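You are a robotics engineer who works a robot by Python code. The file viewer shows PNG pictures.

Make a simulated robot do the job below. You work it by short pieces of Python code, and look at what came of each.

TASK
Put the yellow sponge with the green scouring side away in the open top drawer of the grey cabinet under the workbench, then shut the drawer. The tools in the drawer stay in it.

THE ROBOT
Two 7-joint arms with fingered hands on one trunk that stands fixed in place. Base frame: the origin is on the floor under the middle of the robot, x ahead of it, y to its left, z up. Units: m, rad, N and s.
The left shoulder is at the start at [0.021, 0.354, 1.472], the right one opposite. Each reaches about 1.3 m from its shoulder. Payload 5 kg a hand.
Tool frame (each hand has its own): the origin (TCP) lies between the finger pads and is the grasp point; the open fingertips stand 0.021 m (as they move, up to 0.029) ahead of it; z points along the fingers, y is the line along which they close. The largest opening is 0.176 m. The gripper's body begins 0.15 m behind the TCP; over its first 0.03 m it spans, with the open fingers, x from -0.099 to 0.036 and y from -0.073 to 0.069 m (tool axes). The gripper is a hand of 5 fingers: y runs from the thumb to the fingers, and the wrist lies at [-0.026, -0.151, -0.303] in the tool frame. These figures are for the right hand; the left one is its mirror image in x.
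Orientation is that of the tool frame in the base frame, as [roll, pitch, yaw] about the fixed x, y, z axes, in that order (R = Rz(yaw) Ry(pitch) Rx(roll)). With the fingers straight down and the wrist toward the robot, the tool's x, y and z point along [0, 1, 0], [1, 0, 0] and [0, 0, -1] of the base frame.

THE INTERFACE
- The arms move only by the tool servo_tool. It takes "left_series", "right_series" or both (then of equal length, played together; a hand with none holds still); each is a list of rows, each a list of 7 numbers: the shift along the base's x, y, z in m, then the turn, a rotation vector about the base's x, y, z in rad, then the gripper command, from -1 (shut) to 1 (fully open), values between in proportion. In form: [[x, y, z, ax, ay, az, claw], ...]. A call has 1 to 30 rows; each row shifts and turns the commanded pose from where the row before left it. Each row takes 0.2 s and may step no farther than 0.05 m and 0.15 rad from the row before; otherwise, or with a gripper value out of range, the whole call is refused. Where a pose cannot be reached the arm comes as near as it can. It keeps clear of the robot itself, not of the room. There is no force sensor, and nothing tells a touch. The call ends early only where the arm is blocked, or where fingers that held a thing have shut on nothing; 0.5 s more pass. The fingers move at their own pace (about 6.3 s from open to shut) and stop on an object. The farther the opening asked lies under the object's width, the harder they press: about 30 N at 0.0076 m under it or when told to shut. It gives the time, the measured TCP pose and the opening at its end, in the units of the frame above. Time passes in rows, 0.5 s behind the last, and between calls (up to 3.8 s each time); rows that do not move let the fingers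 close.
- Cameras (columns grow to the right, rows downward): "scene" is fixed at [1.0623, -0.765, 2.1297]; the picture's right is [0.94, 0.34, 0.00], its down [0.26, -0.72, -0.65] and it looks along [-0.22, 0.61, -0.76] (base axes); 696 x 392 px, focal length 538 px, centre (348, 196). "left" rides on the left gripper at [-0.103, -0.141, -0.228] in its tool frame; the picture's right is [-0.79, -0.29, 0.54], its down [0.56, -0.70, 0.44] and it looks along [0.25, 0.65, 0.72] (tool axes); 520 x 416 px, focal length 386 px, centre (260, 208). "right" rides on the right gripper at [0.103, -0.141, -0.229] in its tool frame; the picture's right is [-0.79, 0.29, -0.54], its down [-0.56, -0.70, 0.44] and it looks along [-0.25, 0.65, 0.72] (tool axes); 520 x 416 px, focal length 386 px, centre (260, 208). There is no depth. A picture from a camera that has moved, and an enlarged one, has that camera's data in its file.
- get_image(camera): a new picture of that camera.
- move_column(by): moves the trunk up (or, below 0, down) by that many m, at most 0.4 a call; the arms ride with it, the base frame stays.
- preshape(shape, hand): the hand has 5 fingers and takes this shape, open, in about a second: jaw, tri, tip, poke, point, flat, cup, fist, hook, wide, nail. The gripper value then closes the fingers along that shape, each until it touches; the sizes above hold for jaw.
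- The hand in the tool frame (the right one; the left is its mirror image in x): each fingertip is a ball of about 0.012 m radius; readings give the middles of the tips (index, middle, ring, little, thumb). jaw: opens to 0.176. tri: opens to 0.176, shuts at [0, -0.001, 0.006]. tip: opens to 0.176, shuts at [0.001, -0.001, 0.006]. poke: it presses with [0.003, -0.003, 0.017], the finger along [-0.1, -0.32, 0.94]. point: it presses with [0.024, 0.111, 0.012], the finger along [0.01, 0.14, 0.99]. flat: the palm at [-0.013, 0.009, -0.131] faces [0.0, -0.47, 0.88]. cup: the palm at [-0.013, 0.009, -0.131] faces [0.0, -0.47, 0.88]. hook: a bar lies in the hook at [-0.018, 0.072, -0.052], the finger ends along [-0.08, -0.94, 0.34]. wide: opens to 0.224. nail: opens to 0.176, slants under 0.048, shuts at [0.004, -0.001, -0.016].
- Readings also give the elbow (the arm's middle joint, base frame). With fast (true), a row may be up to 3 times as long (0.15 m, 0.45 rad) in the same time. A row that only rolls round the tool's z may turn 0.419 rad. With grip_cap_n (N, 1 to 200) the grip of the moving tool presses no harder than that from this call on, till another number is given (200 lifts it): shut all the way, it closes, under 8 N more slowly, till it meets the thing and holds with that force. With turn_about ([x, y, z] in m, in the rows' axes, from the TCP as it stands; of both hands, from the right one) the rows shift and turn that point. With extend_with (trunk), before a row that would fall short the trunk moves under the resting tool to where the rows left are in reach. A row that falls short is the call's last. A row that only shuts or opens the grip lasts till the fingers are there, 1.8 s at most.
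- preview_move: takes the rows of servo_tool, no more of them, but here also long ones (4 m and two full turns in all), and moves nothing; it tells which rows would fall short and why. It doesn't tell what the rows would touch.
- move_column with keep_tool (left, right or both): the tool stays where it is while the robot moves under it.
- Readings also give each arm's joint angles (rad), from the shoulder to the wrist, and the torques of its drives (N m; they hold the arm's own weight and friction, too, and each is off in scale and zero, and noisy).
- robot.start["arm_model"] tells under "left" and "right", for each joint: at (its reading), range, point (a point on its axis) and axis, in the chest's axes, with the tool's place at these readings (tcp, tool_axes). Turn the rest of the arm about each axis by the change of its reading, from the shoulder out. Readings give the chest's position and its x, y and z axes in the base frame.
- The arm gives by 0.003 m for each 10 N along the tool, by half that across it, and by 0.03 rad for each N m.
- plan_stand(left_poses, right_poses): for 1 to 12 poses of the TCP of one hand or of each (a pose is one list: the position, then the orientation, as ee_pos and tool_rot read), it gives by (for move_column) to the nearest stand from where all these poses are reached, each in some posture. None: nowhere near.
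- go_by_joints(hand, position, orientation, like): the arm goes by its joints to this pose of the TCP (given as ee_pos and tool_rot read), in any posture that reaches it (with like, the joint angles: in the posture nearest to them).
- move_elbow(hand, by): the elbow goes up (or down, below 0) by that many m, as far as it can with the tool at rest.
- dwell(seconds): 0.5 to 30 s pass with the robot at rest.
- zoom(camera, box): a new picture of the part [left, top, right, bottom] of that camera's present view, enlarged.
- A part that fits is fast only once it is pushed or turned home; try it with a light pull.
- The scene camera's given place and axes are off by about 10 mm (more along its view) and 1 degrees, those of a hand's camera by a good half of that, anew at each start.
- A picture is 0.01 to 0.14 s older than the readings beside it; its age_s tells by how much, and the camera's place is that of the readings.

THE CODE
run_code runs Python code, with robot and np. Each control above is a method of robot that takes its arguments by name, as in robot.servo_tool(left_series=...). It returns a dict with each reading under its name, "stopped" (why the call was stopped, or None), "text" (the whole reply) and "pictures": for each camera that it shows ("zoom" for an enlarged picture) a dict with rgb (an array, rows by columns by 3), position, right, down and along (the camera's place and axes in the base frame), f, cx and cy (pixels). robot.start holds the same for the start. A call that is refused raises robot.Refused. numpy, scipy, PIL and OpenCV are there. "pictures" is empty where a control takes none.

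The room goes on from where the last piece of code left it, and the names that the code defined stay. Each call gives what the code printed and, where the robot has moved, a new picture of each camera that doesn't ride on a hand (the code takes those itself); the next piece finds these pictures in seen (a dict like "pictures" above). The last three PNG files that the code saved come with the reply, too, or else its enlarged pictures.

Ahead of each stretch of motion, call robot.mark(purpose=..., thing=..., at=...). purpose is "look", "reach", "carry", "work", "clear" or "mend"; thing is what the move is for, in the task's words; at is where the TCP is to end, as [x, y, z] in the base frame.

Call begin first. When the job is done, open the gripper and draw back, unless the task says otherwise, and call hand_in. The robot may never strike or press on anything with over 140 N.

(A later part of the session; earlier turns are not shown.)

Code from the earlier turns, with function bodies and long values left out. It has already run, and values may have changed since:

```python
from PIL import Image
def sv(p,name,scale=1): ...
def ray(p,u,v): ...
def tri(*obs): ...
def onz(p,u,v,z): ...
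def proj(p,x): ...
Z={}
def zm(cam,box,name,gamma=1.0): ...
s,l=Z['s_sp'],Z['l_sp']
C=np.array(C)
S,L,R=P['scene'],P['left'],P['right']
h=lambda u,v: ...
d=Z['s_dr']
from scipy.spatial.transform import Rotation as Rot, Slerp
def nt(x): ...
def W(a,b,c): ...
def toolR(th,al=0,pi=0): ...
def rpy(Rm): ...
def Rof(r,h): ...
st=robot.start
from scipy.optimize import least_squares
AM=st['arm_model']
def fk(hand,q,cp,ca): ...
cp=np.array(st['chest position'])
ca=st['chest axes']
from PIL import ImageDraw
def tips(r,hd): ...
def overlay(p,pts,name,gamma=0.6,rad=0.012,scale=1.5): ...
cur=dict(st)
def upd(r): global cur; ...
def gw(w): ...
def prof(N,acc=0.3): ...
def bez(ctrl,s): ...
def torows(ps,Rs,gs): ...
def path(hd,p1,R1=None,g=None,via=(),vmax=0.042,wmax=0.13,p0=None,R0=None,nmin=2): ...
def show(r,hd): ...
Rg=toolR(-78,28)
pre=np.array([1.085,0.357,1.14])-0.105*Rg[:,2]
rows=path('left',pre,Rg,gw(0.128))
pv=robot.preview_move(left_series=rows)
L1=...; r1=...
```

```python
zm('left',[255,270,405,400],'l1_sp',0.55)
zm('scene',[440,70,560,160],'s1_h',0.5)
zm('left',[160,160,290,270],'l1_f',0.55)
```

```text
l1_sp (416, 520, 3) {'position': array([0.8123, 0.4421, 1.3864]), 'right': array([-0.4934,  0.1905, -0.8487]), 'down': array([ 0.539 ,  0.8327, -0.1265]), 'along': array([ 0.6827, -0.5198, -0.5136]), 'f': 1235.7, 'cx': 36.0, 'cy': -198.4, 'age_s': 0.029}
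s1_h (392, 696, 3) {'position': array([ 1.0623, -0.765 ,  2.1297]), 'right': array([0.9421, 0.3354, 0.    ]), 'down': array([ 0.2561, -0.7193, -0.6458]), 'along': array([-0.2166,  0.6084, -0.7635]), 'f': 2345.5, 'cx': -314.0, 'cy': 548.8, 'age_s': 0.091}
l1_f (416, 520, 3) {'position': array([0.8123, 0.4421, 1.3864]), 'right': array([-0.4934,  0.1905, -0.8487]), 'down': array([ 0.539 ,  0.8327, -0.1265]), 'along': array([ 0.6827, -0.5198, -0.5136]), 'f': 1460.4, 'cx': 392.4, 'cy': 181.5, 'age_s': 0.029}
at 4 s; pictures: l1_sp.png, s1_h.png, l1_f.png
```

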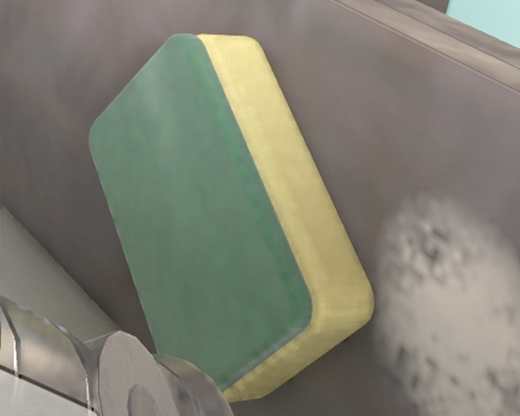

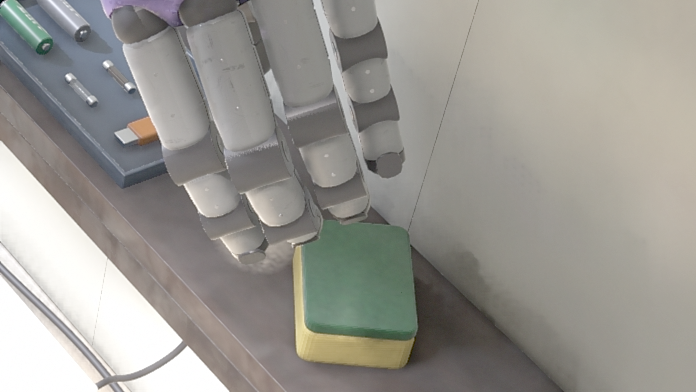

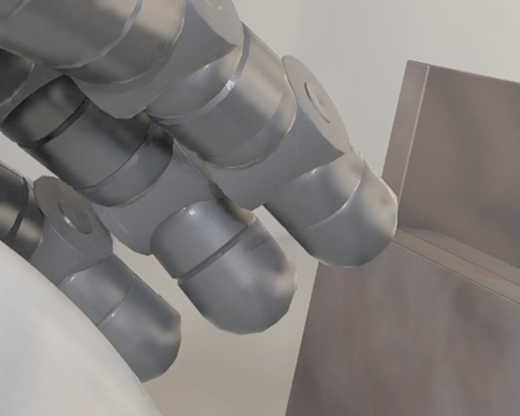

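```python
from scipy.spatial import ConvexHull
def cor(p,e):
    Rm=np.c_[p['right'],p['down'],p['along']];R2=Rm@Rot.from_rotvec(e[3:]).as_matrix()
    q=dict(p);q['position']=np.array(p['position'])+Rm@e[:3];q['right'],q['down'],q['along']=R2.T;return q
t0=tips(st,'left');t1=tips(r1,'left');tr=tips(st,'right')
known=[('left',Z['l_f'],t0[0],(307,179),2),('left',Z['l_f'],t0[1],(249,222),2),('left',Z['l_f'],t0[2],(183,251),2),
('left',Z['l1_f'],t1[0],(346,215),3),('left',Z['l1_f'],t1[1],(246,283),3),('left',Z['l1_f'],t1[2],(130,333),3),
('scene',Z['s_lh'],t0[4],(192,160),3),('scene',Z['s_lh'],t0[0],(448,220),3),
('scene',Z['s1_h'],t1[0],(243,240),4),('scene',Z['s1_h'],t1[1],(297,223),4),('scene',Z['s1_h'],t1[2],(347,197),4),('scene',Z['s1_h'],t1[3],(381,152),4),
('scene',Z['s_dr'],tr[3],(501,165),4)]
pts={
'shelf_back_end':[('scene',S,h(1161,381),.7),('left',L,h(526,41),.7),('left',L1,h(449,612),.7)],
'panel_top_in':[('scene',S,h(1013,447),1),('left',L,h(715,12),1),('left',L1,h(539,355),.7)],
'panel_foot':[('scene',S,h(966,584),1),('left',L,h(811,240),.7),('left',L1,h(821,413),.7)],
'mat2':[('scene',S,h(804,571),.7),('left',L,h(971,330),.7),('left',L1,h(1005,210),.7)],
'mat3':[('scene',S,h(755,594),.7),('left',L1,h(1032,103),.7)],
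'tray':[('scene',Z['s1_h'],(122,176),3),('left',L1,h(988,737),.7)],
'bench_corner':[('scene',Z['s_dr3'],(157,263),2),('right',R,h(102,631),.7)],
'stand':[('scene',S,h(855,545),1),('left',L,h(875,330),1),('left',L1,h(978,316),1.5)],
}
del pts['stand']
sil=[('scene',Z['s_sp'],[(300,103),(370,109),(412,180),(417,245),(408,303),(360,322),(280,315),(236,250),(234,180),(240,133)]),
('left',Z['l_sp'],[(240,100),(140,197),(330,92),(385,152),(360,233),(260,330),(125,290),(180,353)]),
('left',Z['l1_sp'],[(225,35),(300,135),(345,227),(330,352),(290,380),(130,268),(105,192),(110,103),(150,60)])]
def boxpts(b,rad=0.007):
    cx,cy,z0,yaw,l_,w_,hh=b;o=[]
    for sx,sy,a0 in [(1,1,0),(-1,1,90),(-1,-1,180),(1,-1,270)]:
        for a_ in np.radians(a0+np.linspace(0,90,5)):
            for z,rr in [(0,rad-.0015),(.0015,rad),(hh-.0015,rad),(hh,rad-.0015)]:
                o.append([sx*(l_/2-rad)+rr*np.cos(a_),sy*(w_/2-rad)+rr*np.sin(a_),z])
    return np.array(o)@Rot.from_euler('z',yaw).as_matrix().T+[cx,cy,z0]
def projN(p,X):
    D=X-p['position'];z=D@p['along'];return np.c_[p['cx']+p['f']*(D@p['right'])/z,p['cy']+p['f']*(D@p['down'])/z]
def silres(p,X,uv):
    eq=ConvexHull(projN(p,X)).equations;return (np.array(uv)@eq[:,:2].T+eq[:,2]).max(1)
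ci={'scene':0,'left':1,'right':2}
def BA():
    global E,box,PT
    names=list(pts)
    x0=np.r_[np.zeros(18),[1.094,0.357,1.11,np.radians(102),.09,.065,.035],np.concatenate([tri(*[(o[1],*o[2]) for o in pts[k]])[0] for k in names])]
    def res(x):
        e=x[:18].reshape(3,6);o=[e[0]/[.007,.007,.012,.011,.011,.011],e[1]/[.004,.004,.006,.006,.006,.006],e[2]/[.004,.004,.006,.006,.006,.006]]
        for c,p,X,uv,sg in known:o.append((proj(cor(p,e[ci[c]]),X)-uv)/sg)
        X=boxpts(x[18:25])
        for c,p,uv in sil:o.append(silres(cor(p,e[ci[c]]),X,uv)/3)
        for i,k in enumerate(names):
            for c,p,uv,sg in pts[k]:o.append((proj(cor(p,e[ci[c]]),x[25+3*i:28+3*i])-uv)/sg)
        return np.concatenate(o)
    so=least_squares(res,x0,x_scale=0.01,loss='soft_l1');x=so.x
    sd=np.sqrt(np.diag(np.linalg.inv(so.jac.T@so.jac)))
    E=dict(zip(ci,x[:18].reshape(3,6)));box=x[18:25];PT={k:x[25+3*i:28+3*i] for i,k in enumerate(names)}
    print(E);print('box',box,np.degrees(box[3]),sd[18:25]);print(np.round(res(x),1))
    for i,k in enumerate(names):print(k,PT[k],nt(PT[k]),sd[25+3*i:28+3*i])
BA()
print(nt(box[:3]))
for c,p,uvs in [('scene',s,[(268,0),(695,388)]),('left',l,[(255,0),(58,416)]),('left',Z['l1_sp'],[(0,205),(120,330)])]:
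    print([nt(onz(cor(p,E[c]),*uv,box[2])) for uv in uvs])
```

```text
{'scene': array([ 0.0026, -0.0012,  0.0198, -0.0042,  0.0098,  0.0242]), 'left': array([ 0.0033, -0.0033,  0.0006,  0.0024, -0.0024, -0.0036]), 'right': array([ 0.0003,  0.0012, -0.0004, -0.002 ,  0.0003, -0.0011])}
box [1.1149 0.3554 1.1047 1.7433 0.0957 0.0652 0.0315] 99.88530698945986 [0.0013 0.0008 0.0014 0.0161 0.0009 0.0011 0.0011]
[ 0.4 -0.2  1.6 -0.4  0.9  2.2  0.8 -0.8  0.1  0.4 -0.4 -0.6  0.1  0.3
 -0.1 -0.3  0.  -0.2 -0.8 -0.  -0.2  1.1 -0.5  0.7 -0.4 -0.5  1.2  0.1
  2.2 -1.1 -0.3 -0.3 -0.3 -0.2  0.8 -0.5  0.  -0.  -0.8  0.7  0.5  1.2
 -0.1 -1.1 -0.2 -0.1 -0.2 -0.2  0.4 -0.4 -0.2 -0.2 -0.2 -0.1 -0.3  0.1
  0.  -0.2  0.1  0.3  0.1  0.5 -0.1 -0.4  0.7 -0.1 -0.1  0.   0.1  0.3
  0.2  0.   0.  -0.1  0.1  0.  -0.1  0.6  0.5 -1.   4.  -0.3 -0.9 -0.5
  0.3 -0.3 -0.1 -0.   0.   1.1 -0.5  0.7  0.3 -0.1  0.   0.1  0.   0.
 -0.   0.1 -0.   0.  -0.   0.1 -0.   0.   0.1]
shelf_back_end [1.3271 0.243  1.1045] [ 1.0967 -0.7858  1.1045] [0.0023 0.0015 0.0018]
panel_top_in [1.1715 0.1018 1.0828] [ 0.8871 -0.772   1.0828] [0.0023 0.002  0.0021]
panel_foot [1.172  0.103  0.7581] [ 0.8882 -0.7716  0.7581] [0.0024 0.0017 0.004 ]
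mat2 [0.9502 0.0534 0.7622] [ 0.6985 -0.6464  0.7622] [0.0013 0.0016 0.0034]
mat3 [ 0.8923 -0.0068  0.7643] [ 0.6149 -0.6466  0.7643] [0.0011 0.002  0.0035]
tray [0.9599 0.4239 1.1159] [ 0.9717 -0.396   1.1159] [0.0016 0.0009 0.0025]
bench_corner [ 0.9002 -0.1958  0.7672] [ 0.4845 -0.7835  0.7672] [0.0023 0.0054 0.0139]
[ 1.0301 -0.5551  1.1047]
[array([ 1.1049, -0.427 ,  1.1047]), array([ 1.1088, -0.6924,  1.1047])]
[array([ 1.0987, -0.679 ,  1.1047]), array([ 1.1019, -0.4851,  1.1047])]
[array([ 1.1011, -0.7016,  1.1047]), array([ 1.1019, -0.6069,  1.1047])]
at 4 s; pictures: none, as the robot has not moved
```

```python
for al in [26,28,30,32,34]:
    Rg=toolR(-80,al);x0=toolR(-80)[:,0]
    G=box[:3]-0.008*x0+[0,0,0.0265]
    rows=path('left',G,Rg,gw(0.122),vmax=0.025)
    print(al,G,len(rows),robot.preview_move(left_series=rows)['text'])
    rows=path('left',G+[0.008,0,0],Rg,gw(0.122),vmax=0.025)
    print('   margin',robot.preview_move(left_series=rows)['text'][:110])
```

```text
26 [1.107  0.354  1.1312] 7 every row is in reach
left fingertips at the last pose, as now bent (base frame): [[1.114, 0.279, 1.121], [1.14, 0.284, 1.134], [1.163, 0.287, 1.153], [1.176, 0.287, 1.185], [1.096, 0.431, 1.126]]
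   margin left hand would fall short: row 7 (row 7: the arm is stretched; short by 0.007 m and 0.0 rad; the last pose is
28 [1.107  0.354  1.1312] 7 every row is in reach
left fingertips at the last pose, as now bent (base frame): [[1.114, 0.279, 1.121], [1.14, 0.284, 1.135], [1.162, 0.286, 1.154], [1.174, 0.287, 1.187], [1.096, 0.431, 1.126]]
   margin every row is in reach
left fingertips at the last pose, as now bent (base frame): [[1.123, 0.279, 1.121], [1.1
30 [1.107  0.354  1.1312] 7 every row is in reach
left fingertips at the last pose, as now bent (base frame): [[1.115, 0.279, 1.121], [1.14, 0.284, 1.135], [1.161, 0.286, 1.156], [1.172, 0.286, 1.189], [1.096, 0.431, 1.126]]
   margin every row is in reach
left fingertips at the last pose, as now bent (base frame): [[1.123, 0.279, 1.121], [1.1
32 [1.107  0.354  1.1312] 7 every row is in reach
left fingertips at the last pose, as now bent (base frame): [[1.115, 0.279, 1.121], [1.139, 0.284, 1.136], [1.16, 0.286, 1.157], [1.17, 0.286, 1.191], [1.097, 0.431, 1.127]]
   margin every row is in reach
left fingertips at the last pose, as now bent (base frame): [[1.123, 0.279, 1.121], [1.1
34 [1.107  0.354  1.1312] 7 every row is in reach
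left fingertips at the last pose, as now bent (base frame): [[1.116, 0.279, 1.121], [1.139, 0.283, 1.137], [1.159, 0.286, 1.159], [1.168, 0.286, 1.192], [1.097, 0.431, 1.127]]
   margin every row is in reach
left fingertips at the last pose, as now bent (base frame): [[1.124, 0.279, 1.121], [1.1
at 4 s; pictures: scene
```

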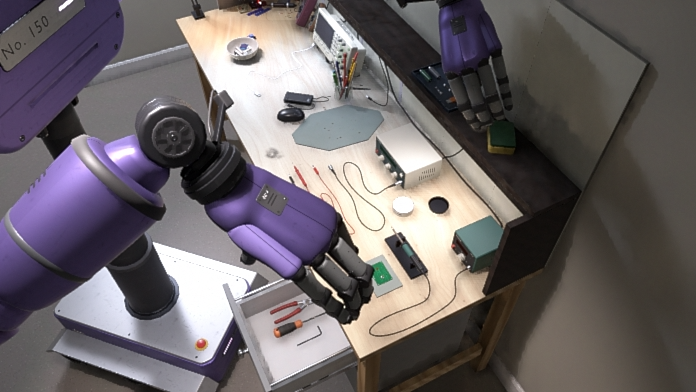

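```python
Rg=toolR(-80,28.5);G=box[:3]-0.008*x0+[0,0,0.027]
rows=path('left',G,Rg,gw(0.122),vmax=0.025)
robot.mark(purpose='reach',thing='yellow sponge',at=[float(v) for v in G])
r2=upd(robot.servo_tool(left_series=rows));show(r2,'left');print(tips(r2,'left'))
L2=robot.get_image(camera='left')['pictures']['left']
def corners(b):
    cx,cy,z0,yaw,l_,w_,hh=b
    return np.array([[sx*l_/2,sy*w_/2,z] for sx in(-1,1) for sy in(-1,1) for z in(0,hh)])@Rot.from_euler('z',yaw).as_matrix().T+[cx,cy,z0]
def ov(p,pts_,name,gamma=0.6,scale=2):
    a=np.asarray(p['rgb']).astype(float)/255
    im=Image.fromarray((255*a**gamma).astype(np.uint8));im=im.resize((int(im.width*scale),int(im.height*scale)),Image.LANCZOS);dr=ImageDraw.Draw(im)
    for x in pts_:
        u,v=proj(p,x)*scale;dr.ellipse([u-3,v-3,u+3,v+3],outline=(255,0,0))
    im.save(name)
ov(cor(L2,E['left']),list(tips(cur,'left'))+list(corners(box)),'l2.png')
zm('scene',[450,85,560,165],'s2_h',0.5)
```

```text
stopped None clock 6.1
left ee_pos [1.1068, 0.3525, 1.134]
left tool_rot [3.139, -0.496, 0.165]
left width 0.1228
left fingertips [[-0.0102, 0.0729, 0.0074], [0.0188, 0.0726, 0.006], [0.0484, 0.0755, 0.0003], [0.0746, 0.0777, -0.0223], [0.0006, -0.0744, 0.0051]]
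left joint angles [1.297, 0.37, -0.768, 0.674, 1.389, -1.154, -1.52]
left joint torques [71.38, 4.98, 11.23, 17.33, 2.71, 5.28, 0.83]
left elbow [0.4878, 0.5103, 1.3675]
nt [ 1.0224 -0.5513  1.134 ] chest [0.0222, -0.0004, 1.4715] [0.9998, 0.0003, -0.0204] [-0.63, 0.171]
[[1.1133 0.2797 1.1228]
 [1.1378 0.284  1.1378]
 [1.1612 0.285  1.1569]
 [1.1737 0.2849 1.1893]
 [1.0976 0.4264 1.1296]]
s2_h (392, 696, 3) {'position': array([ 1.0623, -0.765 ,  2.1297]), 'right': array([0.9421, 0.3354, 0.    ]), 'down': array([ 0.2561, -0.7193, -0.6458]), 'along': array([-0.2166,  0.6084, -0.7635]), 'f': 2638.7, 'cx': -421.3, 'cy': 543.9, 'age_s': 0.08}
at 6 s; pictures: scene, l2.png, s2_h.png
```

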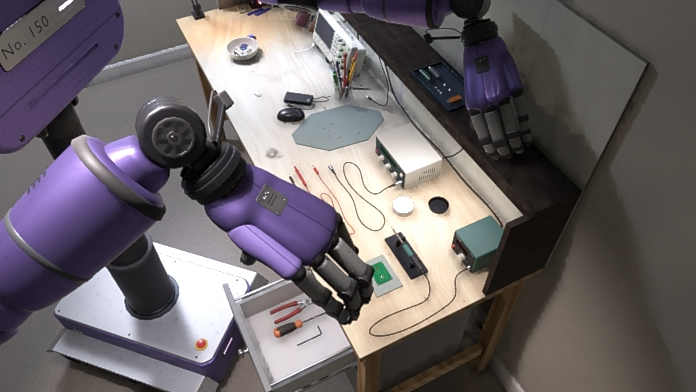

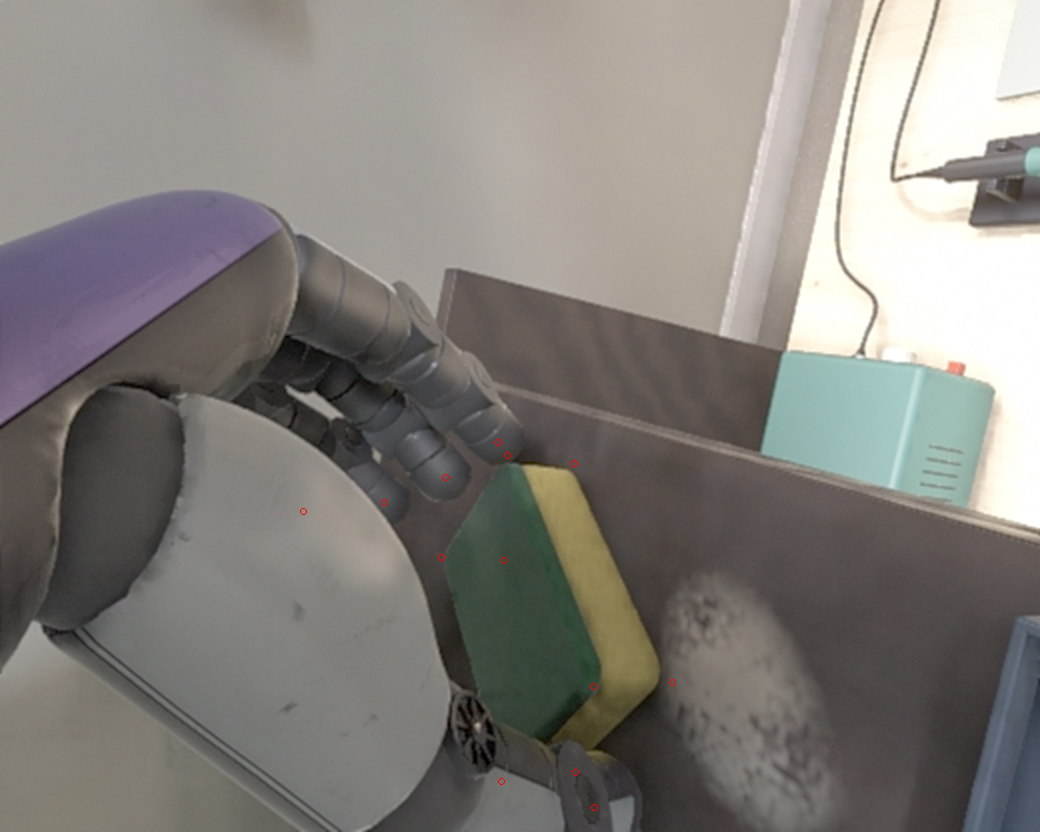

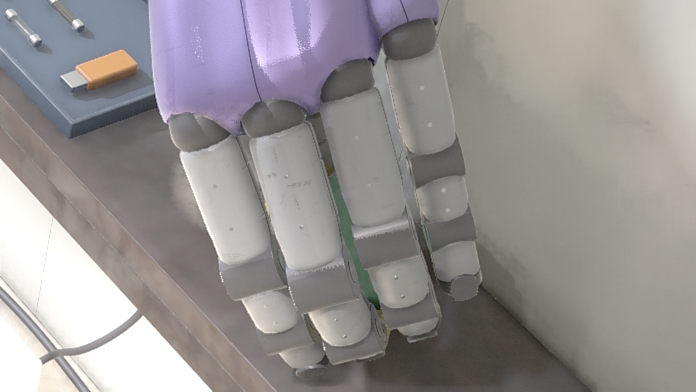

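```python
g=gw(0.078)
rows=[[0,0.001,-0.003,0,0,0,gw(0.116)],[0,0,0,0,0,0,g]]
r3=upd(robot.servo_tool(left_series=rows,grip_cap_n=10));show(r3,'left');print(tips(r3,'left'));print(r3['text'][-400:])
L3=robot.get_image(camera='left')['pictures']['left']
ov(cor(L3,E['left']),list(tips(cur,'left'))+list(corners(box)),'l3.png')
```

```text
stopped None clock 7.8
left ee_pos [1.1063, 0.3564, 1.1306]
left tool_rot [3.129, -0.491, 0.177]
left width 0.0825
left fingertips [[-0.0102, 0.0548, 0.0074], [0.0188, 0.0542, 0.0059], [0.0479, 0.0513, -0.0003], [0.0748, 0.0551, -0.0214], [-0.001, -0.0504, 0.0046]]
left joint angles [1.292, 0.372, -0.761, 0.667, 1.396, -1.148, -1.525]
left joint torques [69.28, 4.85, 9.9, 17.07, 2.17, 4.4, 0.52]
left elbow [0.4838, 0.5112, 1.3601]
nt [ 1.0249 -0.5482  1.1306] chest [0.0221, -0.0005, 1.4715] [0.9998, 0.0002, -0.0203] [-0.63, 0.171]
[[1.1102 0.3013 1.1199]
 [1.1346 0.3063 1.1349]
 [1.1565 0.3133 1.154 ]
 [1.1706 0.3122 1.1854]
 [1.099  0.4062 1.1255]]
 [1.515, 0.768, -1.117, 1.785, -2.075, 1.592, -2.248]
right_joint torques: [78.78, 3.14, 27.86, 4.63, -5.22, -3.67, 0.05]
right_elbow: [0.4045, -0.6811, 1.4623]
left joints allow a turn about the tool's z of: [0.0, -2.967]
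trunk travel left (down, up): [-0.63, 0.171]
chest position: [0.0221, -0.0005, 1.4715]
chest axes: [[0.9998, 0.0002, -0.0203], [-0.0002, 1.0, 0.0001], [0.0203, -0.0001, 0.9998]]
at 8 s; pictures: scene, l3.png
```

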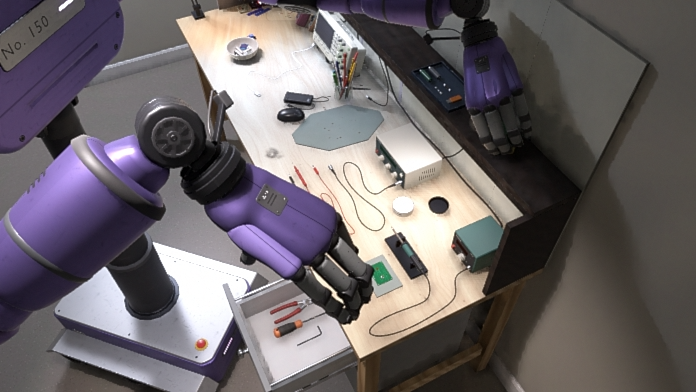

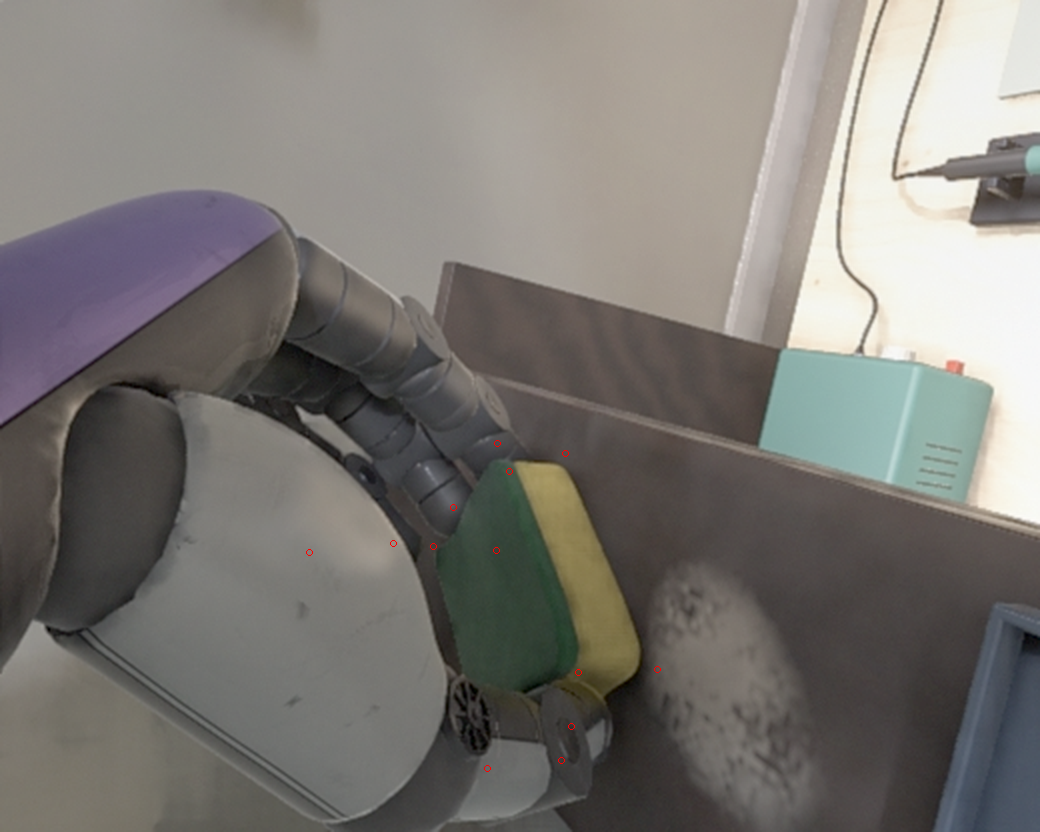

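```python
dc=cor(d,E['scene']);Sc=cor(S,E['scene'])
a=onz(Sc,*h(720,716),0.76);b=onz(Sc,*h(353,38),0.76);c=onz(Sc,*h(1088,540),0.76)
print(nt(a),nt(b),nt(c))
for z in [0.5,0.55,0.6,0.65]:
    print(z,'front',[nt(onz(dc,*uv,z))[:2] for uv in [(130,68),(144,63),(262,391),(277,386),(180,277)]])
    print('   floor corner, screwdriver, key',[nt(onz(dc,*uv,z))[:2] for uv in [(201,168),(295,230),(365,197),(356,251),(427,215),(418,193)]])
Rgr=Rof(r3,'left');pg=np.array(r3['left_ee_pos'])
Rp=toolR(-44,28.3)
H=W(0.31,-0.58,0.82)
rows=path('left',H,Rp,g,via=[pg+W(-0.08,0,0.17),W(0.33,-0.53,1.2)],vmax=0.047)
print(len(rows));pp=pg+np.cumsum(np.array(rows)[:,:3],0);print(np.array([nt(p) for p in pp]))
print(robot.preview_move(left_series=rows)['text'])
for th in [-44,-60,-75]:
  Rq=toolR(th,28.3)
  rv=Rot.from_matrix(Rq@Rgr.T).as_rotvec()
  print(th,robot.preview_move(left_series=[list(W(0.4,-0.55,1.1)-pg)+list(rv)+[g],list(H-W(0.4,-0.55,1.1))+[0,0,0,g]]+[[0,0,-0.05,0,0,0,g]]*6)['text'])
```

```text
[ 0.4858 -0.7794  0.76  ] [0.5196 1.0261 0.76  ] [ 1.0915 -0.7969  0.76  ]
0.5 front [array([ 0.2501, -0.2285]), array([ 0.2665, -0.2298]), array([ 0.2428, -0.643 ]), array([ 0.258 , -0.6454]), array([ 0.2125, -0.4921])]
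   floor corner, screwdriver, key [array([ 0.2767, -0.3849]), array([ 0.3391, -0.5001]), array([ 0.4208, -0.5006]), array([ 0.3867, -0.5523]), array([ 0.4707, -0.5508]), array([ 0.4733, -0.5232])]
0.55 front [array([ 0.2484, -0.2611]), array([ 0.2643, -0.2624]), array([ 0.2414, -0.6629]), array([ 0.2561, -0.6652]), array([ 0.212 , -0.5166])]
   floor corner, screwdriver, key [array([ 0.2742, -0.4127]), array([ 0.3347, -0.5244]), array([ 0.4138, -0.5248]), array([ 0.3808, -0.5749]), array([ 0.4622, -0.5735]), array([ 0.4647, -0.5468])]
0.6 front [array([ 0.2467, -0.2938]), array([ 0.2621, -0.295 ]), array([ 0.2399, -0.6827]), array([ 0.2541, -0.685 ]), array([ 0.2115, -0.5411])]
   floor corner, screwdriver, key [array([ 0.2717, -0.4405]), array([ 0.3303, -0.5487]), array([ 0.4069, -0.5491]), array([ 0.3749, -0.5976]), array([ 0.4537, -0.5962]), array([ 0.4561, -0.5704])]
0.65 front [array([ 0.2451, -0.3265]), array([ 0.2599, -0.3277]), array([ 0.2385, -0.7026]), array([ 0.2522, -0.7048]), array([ 0.211 , -0.5657])]
   floor corner, screwdriver, key [array([ 0.2692, -0.4684]), array([ 0.3258, -0.573 ]), array([ 0.3999, -0.5733]), array([ 0.369 , -0.6203]), array([ 0.4452, -0.6189]), array([ 0.4476, -0.5939])]
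26
[[ 1.0228 -0.5482  1.1347]
 [ 1.0155 -0.5482  1.1463]
 [ 1.0004 -0.548   1.1625]
 [ 0.976  -0.5476  1.1795]
 [ 0.9429 -0.5471  1.1939]
 [ 0.9031 -0.5465  1.2041]
 [ 0.859  -0.5459  1.2094]
 [ 0.8131 -0.5454  1.2102]
 [ 0.7672 -0.5451  1.2071]
 [ 0.7216 -0.545   1.2004]
 [ 0.6767 -0.5451  1.1905]
 [ 0.6325 -0.5455  1.1776]
 [ 0.5893 -0.5462  1.1616]
 [ 0.5474 -0.5472  1.1425]
 [ 0.5071 -0.5486  1.1203]
 [ 0.4688 -0.5505  1.0948]
 [ 0.433  -0.5528  1.0659]
 [ 0.4004 -0.5557  1.0336]
 [ 0.3719 -0.5592  0.9978]
 [ 0.3487 -0.5631  0.9602]
 [ 0.3317 -0.5673  0.923 ]
 [ 0.3207 -0.5713  0.8888]
 [ 0.3144 -0.5749  0.8599]
 [ 0.3114 -0.5776  0.8381]
 [ 0.3103 -0.5794  0.8246]
 [ 0.31   -0.58    0.82  ]]
every row is in reach
left fingertips at the last pose, as now bent (base frame): [[0.667, -0.221, 0.807], [0.685, -0.203, 0.822], [0.698, -0.185, 0.841], [0.71, -0.178, 0.873], [0.598, -0.144, 0.815]]
-44 every row is in reach
left fingertips at the last pose, as now bent (base frame): [[0.667, -0.221, 0.507], [0.685, -0.203, 0.522], [0.698, -0.185, 0.541], [0.71, -0.178, 0.573], [0.598, -0.144, 0.516]]
-60 every row is in reach
left fingertips at the last pose, as now bent (base frame): [[0.655, -0.229, 0.507], [0.677, -0.216, 0.522], [0.695, -0.203, 0.541], [0.708, -0.199, 0.573], [0.61, -0.136, 0.516]]
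-75 every row is in reach
left fingertips at the last pose, as now bent (base frame): [[0.642, -0.233, 0.507], [0.666, -0.226, 0.522], [0.687, -0.218, 0.541], [0.7, -0.218, 0.573], [0.622, -0.132, 0.516]]
at 8 s; pictures: scene
```

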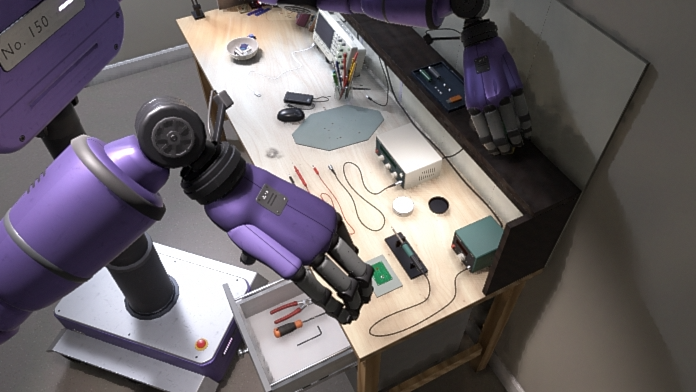

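```python
ang=np.radians(45);n=np.array([np.cos(ang),np.sin(ang),0]);t=np.array([-np.sin(ang),np.cos(ang),0])
Rp=toolR(-45,28.3)
H=W(0.33,-0.585,0.79)
rows=path('left',H,Rp,g,via=[pg+W(-0.08,0,0.17),W(0.35,-0.53,1.2)],vmax=0.047)
pv=robot.preview_move(left_series=rows);print(len(rows),pv['text'][:100])
if 'every row is in reach' in pv['text']:
    robot.mark(purpose='carry',thing='yellow sponge',at=[float(v) for v in H])
    r4=upd(robot.servo_tool(left_series=rows));show(r4,'left')
    L4=robot.get_image(camera='left')['pictures']['left']
    ov(L4,[],'l4.png',0.8)
    zm('scene',[200,240,400,392],'s4',0.8)
```

```text
26 every row is in reach
left fingertips at the last pose, as now bent (base frame): [[0.681, -0.222, 0
stopped None clock 14.2
left ee_pos [0.648, -0.1798, 0.7894]
left tool_rot [-3.132, -0.496, 0.782]
left width 0.0743
left fingertips [[-0.0099, 0.05, 0.0072], [0.0192, 0.0485, 0.0069], [0.0474, 0.0432, 0.0001], [0.0747, 0.0482, -0.0215], [0.0, -0.0539, 0.0053]]
left joint angles [0.805, -0.047, -1.552, 1.428, 0.012, -1.323, 0.656]
left joint torques [41.48, -39.61, 14.11, 19.19, -4.43, 2.28, 0.63]
left elbow [0.3796, 0.2929, 1.1251]
nt [ 0.3311 -0.5853  0.7894] chest [0.0221, -0.0004, 1.4715] [0.9998, 0.0001, -0.0203] [-0.63, 0.171]
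s4 (392, 696, 3) {'position': array([ 1.0623, -0.765 ,  2.1297]), 'right': array([0.9421, 0.3354, 0.    ]), 'down': array([ 0.2561, -0.7193, -0.6458]), 'along': array([-0.2166,  0.6084, -0.7635]), 'f': 1388.8, 'cx': 471.8, 'cy': -113.5, 'age_s': 0.084}
at 14 s; pictures: scene, l4.png, s4.png
```

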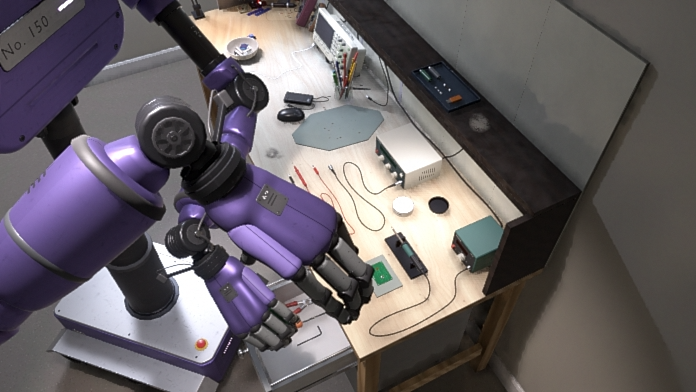

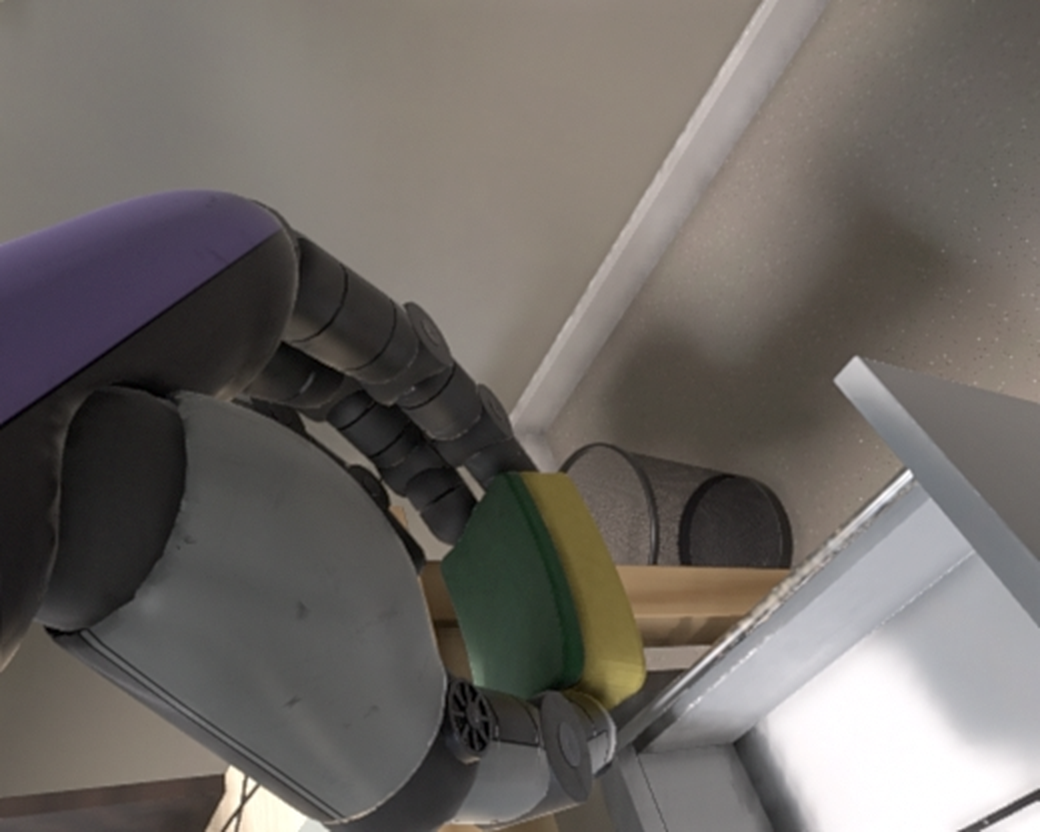

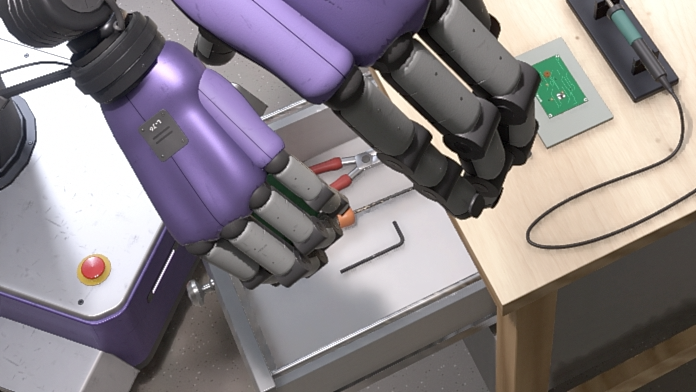

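```python
zm('left',[290,232,520,416],'l4_a',0.9)
zm('left',[380,165,520,300],'l4_b',0.9)
zm('scene',[255,345,335,392],'s4_b',0.7)
```

```text
l4_a (416, 520, 3) {'position': array([ 0.4081, -0.2246,  0.9415]), 'right': array([-0.5181, -0.1019, -0.8492]), 'down': array([-0.0014,  0.993 , -0.1182]), 'along': array([ 0.8553, -0.06  , -0.5146]), 'f': 873.0, 'cx': -67.8, 'cy': -54.3, 'age_s': 0.023}
l4_b (416, 520, 3) {'position': array([ 0.4081, -0.2246,  0.9415]), 'right': array([-0.5181, -0.1019, -0.8492]), 'down': array([-0.0014,  0.993 , -0.1182]), 'along': array([ 0.8553, -0.06  , -0.5146]), 'f': 1189.9, 'cx': -281.2, 'cy': 132.5, 'age_s': 0.023}
s4_b (392, 696, 3) {'position': array([ 1.0623, -0.765 ,  2.1297]), 'right': array([0.9421, 0.3354, 0.    ]), 'down': array([ 0.2561, -0.7193, -0.6458]), 'along': array([-0.2166,  0.6084, -0.7635]), 'f': 4491.4, 'cx': 790.0, 'cy': -1242.7, 'age_s': 0.084}
at 14 s; pictures: l4_a.png, l4_b.png, s4_b.png
```

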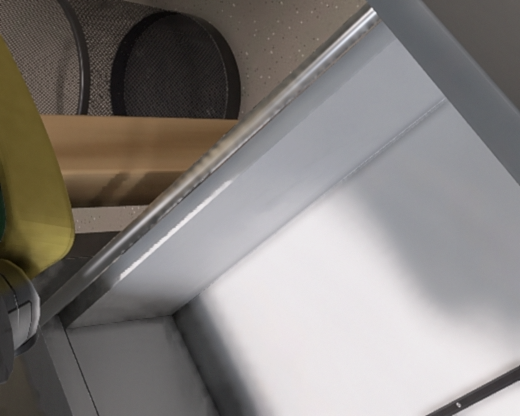

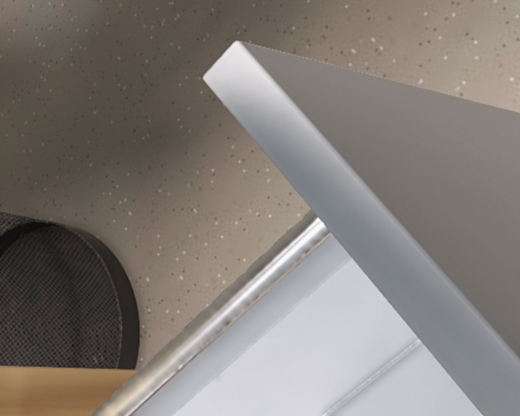

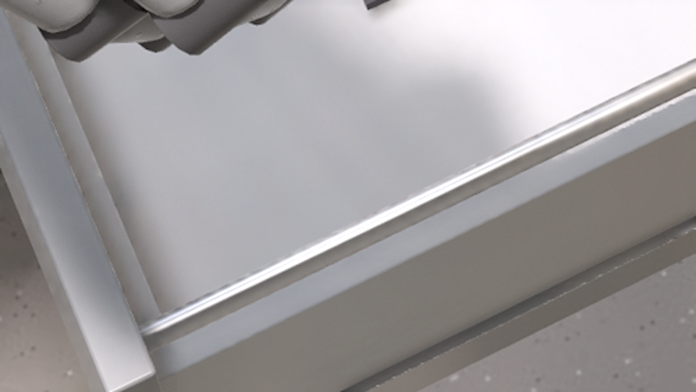

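```python
pts['df_in']=[('scene',Z['s4_b'],(155,372),3),('left',Z['l4_b'],(203,77),2)]
pts['df_out']=[('scene',Z['s4_b'],(110,393),3),('left',Z['l4_b'],(239,41),2)]
BA()
cs=lambda k:cor(Z[k],E['scene']);cl=lambda k:cor(Z[k],E['left'])
print('key glint',tri((cs('s_dr2'),538,104),(cl('l4_a'),459,405)))
for z in [0.54,0.56,0.57,0.58,0.59,0.6]:
    print(z,[nt(onz(cs('s_dr2'),*uv,z))[:2] for uv in[(470,139),(590,81)]],[nt(onz(cl('l4_a'),*uv,z))[:2] for uv in[(440,414),(519,373)]])
```

```text
{'scene': array([ 0.0027, -0.0012,  0.0197, -0.0042,  0.0097,  0.0243]), 'left': array([ 0.0033, -0.0033,  0.0006,  0.0024, -0.0024, -0.0036]), 'right': array([ 0.0003,  0.0012, -0.0004, -0.002 ,  0.0003, -0.0012])}
box [1.1149 0.3554 1.1047 1.7433 0.0957 0.0652 0.0315] 99.88430095156187 [0.0011 0.0008 0.0012 0.0161 0.0008 0.0011 0.0011]
[ 0.4 -0.2  1.6 -0.4  0.9  2.2  0.8 -0.8  0.1  0.4 -0.4 -0.6  0.1  0.3
 -0.1 -0.3  0.  -0.2 -0.8 -0.  -0.2  1.1 -0.5  0.7 -0.4 -0.5  1.2  0.1
  2.2 -1.1 -0.3 -0.3 -0.3 -0.2  0.8 -0.5  0.  -0.  -0.8  0.7  0.5  1.2
 -0.1 -1.1 -0.2 -0.1 -0.2 -0.2  0.4 -0.4 -0.2 -0.2 -0.2 -0.1 -0.3  0.1
  0.  -0.2  0.1  0.3  0.1  0.5 -0.1 -0.4  0.7 -0.1 -0.1  0.   0.1  0.3
  0.2  0.   0.  -0.1  0.1  0.  -0.1  0.6  0.5 -1.   4.1 -0.3 -0.9 -0.5
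  0.3 -0.3 -0.1 -0.   0.   1.1 -0.5  0.7  0.3 -0.1  0.   0.1  0.   0.
 -0.   0.1 -0.   0.  -0.   0.1 -0.   0.   0.1  0.2 -0.2  0.1 -0.1 -0.2
  0.2 -0.1  0.1]
shelf_back_end [1.3271 0.243  1.1044] [ 1.1102 -0.7666  1.1044] [0.0019 0.0015 0.0016]
panel_top_in [1.1715 0.1018 1.0828] [ 0.9004 -0.7564  1.0828] [0.0022 0.002  0.0019]
panel_foot [1.172  0.103  0.7581] [ 0.9016 -0.7559  0.7581] [0.0021 0.0015 0.0033]
mat2 [0.9502 0.0534 0.7622] [ 0.7097 -0.6341  0.7622] [0.0012 0.0014 0.0027]
mat3 [ 0.8923 -0.0069  0.7643] [ 0.6261 -0.6358  0.7643] [0.0011 0.0016 0.0025]
tray [0.9599 0.4239 1.1159] [ 0.9785 -0.379   1.1159] [0.0016 0.0009 0.0024]
bench_corner [ 0.9002 -0.1958  0.7672] [ 0.4981 -0.775   0.7672] [0.0023 0.0053 0.0132]
df_in [ 0.6684 -0.2896  0.594 ] [ 0.2679 -0.6774  0.594 ] [0.0018 0.0009 0.0026]
df_out [ 0.6563 -0.3011  0.5932] [ 0.2512 -0.677   0.5932] [0.0017 0.001  0.0027]
key glint (array([ 0.674 , -0.0339,  0.4044]), [1.6482220865906723e-05, 1.6482220866016962e-05])
0.54 [array([ 0.3908, -0.5642]), array([ 0.4666, -0.5631])] [array([ 0.38  , -0.4878]), array([ 0.3388, -0.4877])]
0.56 [array([ 0.3886, -0.5733]), array([ 0.4634, -0.5722])] [array([ 0.3672, -0.4858]), array([ 0.3282, -0.4858])]
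0.57 [array([ 0.3875, -0.5778]), array([ 0.4618, -0.5768])] [array([ 0.3609, -0.4849]), array([ 0.3229, -0.4848])]
0.58 [array([ 0.3864, -0.5824]), array([ 0.4603, -0.5813])] [array([ 0.3545, -0.4839]), array([ 0.3175, -0.4838])]
0.59 [array([ 0.3853, -0.5869]), array([ 0.4587, -0.5859])] [array([ 0.3482, -0.4829]), array([ 0.3122, -0.4829])]
0.6 [array([ 0.3842, -0.5915]), array([ 0.4571, -0.5904])] [array([ 0.3418, -0.482 ]), array([ 0.3069, -0.4819])]
at 14 s; pictures: none, as the robot has not moved
```

```python
zf=0.402
def onn(p,u,v,nn):
    o,dd=ray(p,u,v);return o+dd*(nn-o@n)/(dd@n)
def ont(p,u,v,tt):
    o,dd=ray(p,u,v);return o+dd*(tt-o@t)/(dd@t)
print('floor right edge',[nt(onz(cl('l4_a'),*uv,zf)) for uv in[(172,315),(446,99),(220,416)]])
print('floor left front corner',nt(onz(cs('s_dr4'),225,318,zf)),nt(onz(cs('s_dr4'),608,150,zf)))
print('floor front edge',nt(onz(cs('s_dr2'),338,338,zf)),nt(onz(cs('s_dr2'),195,0,zf)))
for k,uvs in {'screwdriver':[(285,214),(298,230),(368,186),(440,154)],'key':[(356,251),(427,215),(418,193)],'pliers':[(274,153),(287,183),(385,120)]}.items():
    print(k,[nt(onz(cs('s_dr'),*uv,zf+(0.012 if k=='screwdriver' else 0.003))) for uv in uvs])
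print('front top',[nt(onz(cs('s_dr4'),*uv,0.594)) for uv in[(69,96),(102,84)]])
tw=nt(onz(cl('l4_a'),172,315,zf))[1]
print('right wall top',[nt(ont(cl('l4_a'),*uv,tw)) for uv in[(70,325),(393,38)]])
print('left wall top',[nt(ont(cs('s_dr4'),*uv,nt(onz(cs('s_dr4'),225,318,zf))[1])) for uv in[(184,224),(530,75)]])
for z in [0.52,0.54,0.56,0.58]:
    print(z,'rail',nt(onz(cs('s4_b'),420,200,z)),nt(onz(cl('l4_b'),215,317,z)),'left rail',nt(onz(cs('s_dr4'),300,133,z)),'inner front wall top',nt(onz(cs('s4_b'),160,312,z)),nt(onz(cs('s_dr4'),184,224,z)))
print('knob',[nt(ont(cs('s_dr2'),*uv,-0.482)) for uv in[(155,185),(198,167),(155,155),(168,211)]])
for z in [0.594,0.61]:
  print('cabinet top edge',[nt(onz(cl('l4_a'),*uv,z)) for uv in[(20,360),(42,416),(42,338),(70,416)]])
zm('left',[270,330,400,416],'l4_c',0.5)
zm('scene',[320,340,400,392],'s4_c',0.5)
```

```text
floor right edge [array([ 0.6227, -0.6327,  0.402 ]), array([ 0.3475, -0.6336,  0.402 ]), array([ 0.6231, -0.5588,  0.402 ])]
floor left front corner [ 0.2857 -0.3287  0.402 ] [ 0.5094 -0.3287  0.402 ]
floor front edge [ 0.2866 -0.5806  0.402 ] [ 0.2863 -0.3346  0.402 ]
screwdriver [array([ 0.3518, -0.4292,  0.414 ]), array([ 0.3576, -0.4538,  0.414 ]), array([ 0.4491, -0.4403,  0.414 ]), array([ 0.5396, -0.4412,  0.414 ])]
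key [array([ 0.4067, -0.5022,  0.405 ]), array([ 0.4956, -0.4991,  0.405 ]), array([ 0.4978, -0.4698,  0.405 ])]
pliers [array([ 0.3696, -0.3476,  0.405 ]), array([ 0.3689, -0.39  ,  0.405 ]), array([ 0.5024, -0.3671,  0.405 ])]
front top [array([ 0.2505, -0.2854,  0.594 ]), array([ 0.2673, -0.2864,  0.594 ])]
right wall top [array([ 0.6162, -0.6327,  0.5087]), array([ 0.3019, -0.6327,  0.5154])]
left wall top [array([ 0.2809, -0.3287,  0.5089]), array([ 0.4728, -0.3287,  0.5093])]
0.52 rail [ 0.3798 -0.6333  0.52  ] [ 0.3567 -0.6475  0.52  ] left rail [ 0.3516 -0.3126  0.52  ] inner front wall top [ 0.2797 -0.6288  0.52  ] [ 0.2805 -0.3352  0.52  ]
0.54 rail [ 0.3778 -0.6414  0.54  ] [ 0.3457 -0.6381  0.54  ] left rail [ 0.3499 -0.3248  0.54  ] inner front wall top [ 0.2789 -0.6369  0.54  ] [ 0.2797 -0.3471  0.54  ]
0.56 rail [ 0.3757 -0.6496  0.56  ] [ 0.3347 -0.6286  0.56  ] left rail [ 0.3483 -0.3369  0.56  ] inner front wall top [ 0.2781 -0.6451  0.56  ] [ 0.2789 -0.3589  0.56  ]
0.58 rail [ 0.3737 -0.6577  0.58  ] [ 0.3237 -0.6191  0.58  ] left rail [ 0.3466 -0.349   0.58  ] inner front wall top [ 0.2774 -0.6533  0.58  ] [ 0.2781 -0.3708  0.58  ]
knob [array([ 0.2216, -0.482 ,  0.4857]), array([ 0.2478, -0.482 ,  0.4837]), array([ 0.2276, -0.482 ,  0.5207]), array([ 0.2232, -0.482 ,  0.4471])]
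cabinet top edge [array([ 0.5732, -0.6   ,  0.594 ]), array([ 0.5712, -0.5672,  0.594 ]), array([ 0.5464, -0.6012,  0.594 ]), array([ 0.5474, -0.5582,  0.594 ])]
cabinet top edge [array([ 0.5525, -0.593 ,  0.61  ]), array([ 0.5506, -0.5617,  0.61  ]), array([ 0.5269, -0.5942,  0.61  ]), array([ 0.5278, -0.5531,  0.61  ])]
l4_c (416, 520, 3) {'position': array([ 0.4081, -0.2246,  0.9415]), 'right': array([-0.5181, -0.1019, -0.8492]), 'down': array([-0.0014,  0.993 , -0.1182]), 'along': array([ 0.8553, -0.06  , -0.5146]), 'f': 1544.6, 'cx': -40.0, 'cy': -416.0, 'age_s': 0.023}
s4_c (392, 696, 3) {'position': array([ 1.0623, -0.765 ,  2.1297]), 'right': array([0.9421, 0.3354, 0.    ]), 'down': array([ 0.2561, -0.7193, -0.6458]), 'along': array([-0.2166,  0.6084, -0.7635]), 'f': 4059.5, 'cx': 257.5, 'cy': -1085.5, 'age_s': 0.084}
at 14 s; pictures: l4_c.png, s4_c.png
```

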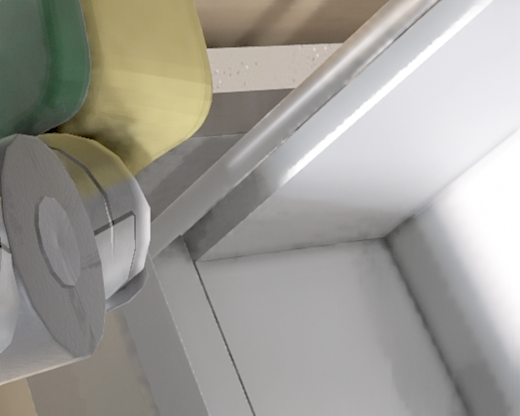

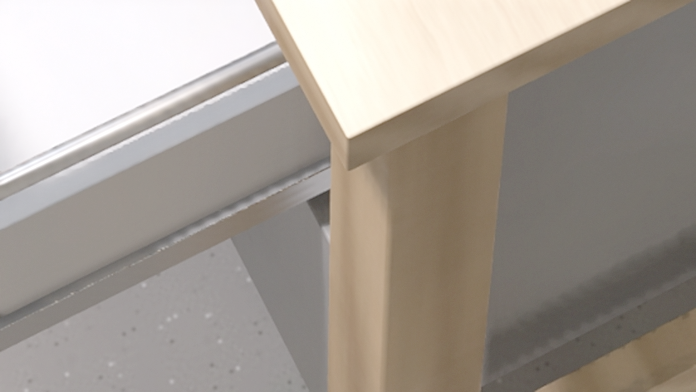

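```python
def intool(r,hd,X): return (np.array(X)-r[hd+'_ee_pos'])@Rof(r,hd)
def ontoolx(r,hd,p,u,v,x):
    o,dd=ray(p,u,v);o=intool(r,hd,o);dd=dd@Rof(r,hd);return o+dd*(x-o[0])/dd[0]
L0c,L1c,L4c=[cor(p,E['left']) for p in (L,L1,L4)]
# index joints, start pose, two cameras
for nm,a_,b_ in [('PIP',(613/1.5,215/1.5),(242,95)),('DIP',(643/1.5,293/1.5),(300,137))]:
    x,e=tri((cs('s_lh'),*a_),(cl('l_f'),*b_));print(nm,intool(st,'left',x),e)
x,e=tri((cs('s_lh'),303/1.5,106/1.5),(L0c,*h(480,703)));print('thumb MCP',intool(st,'left',x),e)
print('thumb IP',ontoolx(st,'left',cs('s_lh'),287/1.5,196/1.5,-0.014),'index MCP',ontoolx(st,'left',cs('s_lh'),556/1.5,67/1.5,-0.028))
for r,p,uvs in [(r1,L1c,[(418,305),(480,373),(474,732),(592,800)]),(r4,L4c,[(426,327),(492,410),(468,715),(568,742)])]:
    print(r['left_width'],[ontoolx(r,'left',p,*h(*uv),x) for uv,x in zip(uvs,[-0.026,-0.023,-0.016,-0.014])])
zm('scene',[140,190,320,360],'s4_h',0.6)
```

```text
PIP [-0.0297  0.0756 -0.0639] [0.000442554950524991, 0.0004425549505250386]
DIP [-0.0266  0.0899 -0.0226] [0.0003074493604237932, 0.0003074493604236483]
thumb MCP [-0.0288 -0.0742 -0.092 ] [0.00017885369492239516, 0.0001788536949224017]
thumb IP [-0.014  -0.0928 -0.031 ] index MCP [-0.028   0.0481 -0.1334]
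0.1289 [array([-0.026 ,  0.0916, -0.0597]), array([-0.023 ,  0.0866, -0.0172]), array([-0.016 , -0.0734, -0.0789]), array([-0.014 , -0.0827, -0.0264])]
0.0743 [array([-0.026 ,  0.0879, -0.0532]), array([-0.023 ,  0.0716, -0.0124]), array([-0.016 , -0.0656, -0.0754]), array([-0.014 , -0.0634, -0.024 ])]
s4_h (392, 696, 3) {'position': array([ 1.0623, -0.765 ,  2.1297]), 'right': array([0.9421, 0.3354, 0.    ]), 'down': array([ 0.2561, -0.7193, -0.6458]), 'along': array([-0.2166,  0.6084, -0.7635]), 'f': 1241.7, 'cx': 620.1, 'cy': 13.8, 'age_s': 0.084}
at 14 s; pictures: s4_h.png
```

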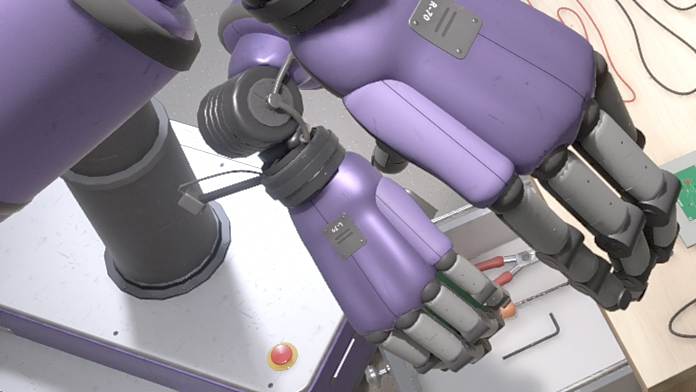

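```python
print('middle open',[ontoolx(st,'left',cs('s_lh'),u/1.5,v/1.5,0.003) for u,v in[(707,172),(707,265)]])
print('right little/ring',[ontoolx(st,'right',cs('s_dr'),u/1.5,v/1.5,x) for u,v,x in[(625,183,-0.09),(683,235,-0.088),(742,152,-0.064)]])
def chain(lst,k=4):
    o=[]
    for a_,b_ in zip(lst[:-1],lst[1:]):
        for s_ in np.linspace(0,1,k,endpoint=False): o.append((1-s_)*np.array(a_)+s_*np.array(b_))
    o.append(np.array(lst[-1]));return o
def handmodel(w,hd='left'):
    e=(w-0.176)/2
    o=[]
    o+=chain([(-0.018,0.05,-0.133,0.021),(-0.014,0.077+0.1*e,-0.063,0.019),(-0.012,0.09+0.52*e,-0.021,0.016),(-0.010,0.1+e,0.007,0.0125)])
    o+=chain([(0.016,0.054,-0.135,0.021),(0.018,0.104+0.15*e,-0.069,0.019),(0.019,0.109+0.6*e,-0.021,0.016),(0.019,0.1+e,0.007,0.0125)])
    o+=chain([(0.049,0.047,-0.14,0.021),(0.048,0.098+0.15*e,-0.075,0.019),(0.048,0.107+0.6*e,-0.028,0.016),(0.048,0.101+e,0.0,0.0125)])
    o+=chain([(0.08,0.035,-0.14,0.02),(0.078,0.068+0.15*e,-0.086,0.017),(0.076,0.086+0.5*e,-0.049,0.015),(0.075,0.098+0.85*e,-0.023,0.012)])
    o+=chain([(-0.003,-0.04,-0.165,0.04),(-0.005,-0.058,-0.125,0.035),(-0.008,-0.075-0.1*e,-0.088,0.022),(-0.003,-0.094-0.6*e,-0.028,0.018),(0,-0.101-e,0.005,0.0135)])
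    o+=chain([(-0.016,0.045,-0.138,0.025),(-0.008,-0.01,-0.165,0.032),(0.012,-0.06,-0.2,0.038)])
    o+=chain([(0.03,0.045,-0.142,0.028),(0.03,-0.01,-0.172,0.034),(0.026,-0.06,-0.2,0.04)])
    o+=chain([(0.078,0.03,-0.143,0.023),(0.07,-0.015,-0.165,0.029),(0.05,-0.055,-0.195,0.035)])
    o+=chain([(0.026,-0.092,-0.228,0.052),(0.026,-0.151,-0.303,0.06)])
    o+=chain([(-0.02,-0.105,-0.235,0.012),(-0.1,-0.147,-0.236,0.012)])+[np.array((-0.105,-0.147,-0.235,0.022))]
    o=np.array(o)
    if hd=='right': o[:,0]*=-1
    return o
def ovm(p,r,hd,name,w=None,gamma=0.6,scale=1.6):
    M=handmodel(r[hd+'_width'] if w is None else w,hd);X=M[:,:3]@Rof(r,hd).T+r[hd+'_ee_pos']
    a=np.asarray(p['rgb']).astype(float)/255
    im=Image.fromarray((255*a**gamma).astype(np.uint8));im=im.resize((int(im.width*scale),int(im.height*scale)),Image.LANCZOS)
    import cv2
    m=np.zeros((im.height,im.width),np.uint8)
    for x,rr in zip(X,M[:,3]):
        u,v=proj(p,x)*scale;cv2.circle(m,(int(u),int(v)),int(scale*p['f']*rr/((x-p['position'])@p['along'])),255,-1)
    A=np.array(im);cv2.drawContours(A,cv2.findContours(m,cv2.RETR_LIST,cv2.CHAIN_APPROX_NONE)[0],-1,(255,0,0),1);Image.fromarray(A).save(name)
ovm(cs('s4_h'),r4,'left','m1.png');ovm(cs('s_lh'),st,'left','m2.png');ovm(cs('s2_h'),r2,'left','m3.png')
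```

```text
middle open [array([ 0.003 ,  0.1109, -0.0733]), array([ 0.003 ,  0.1128, -0.0234])]
right little/ring [array([-0.09  ,  0.0613, -0.0783]), array([-0.088 ,  0.0795, -0.0501]), array([-0.064 ,  0.0922, -0.0715])]
at 14 s; pictures: m1.png, m2.png, m3.png
```

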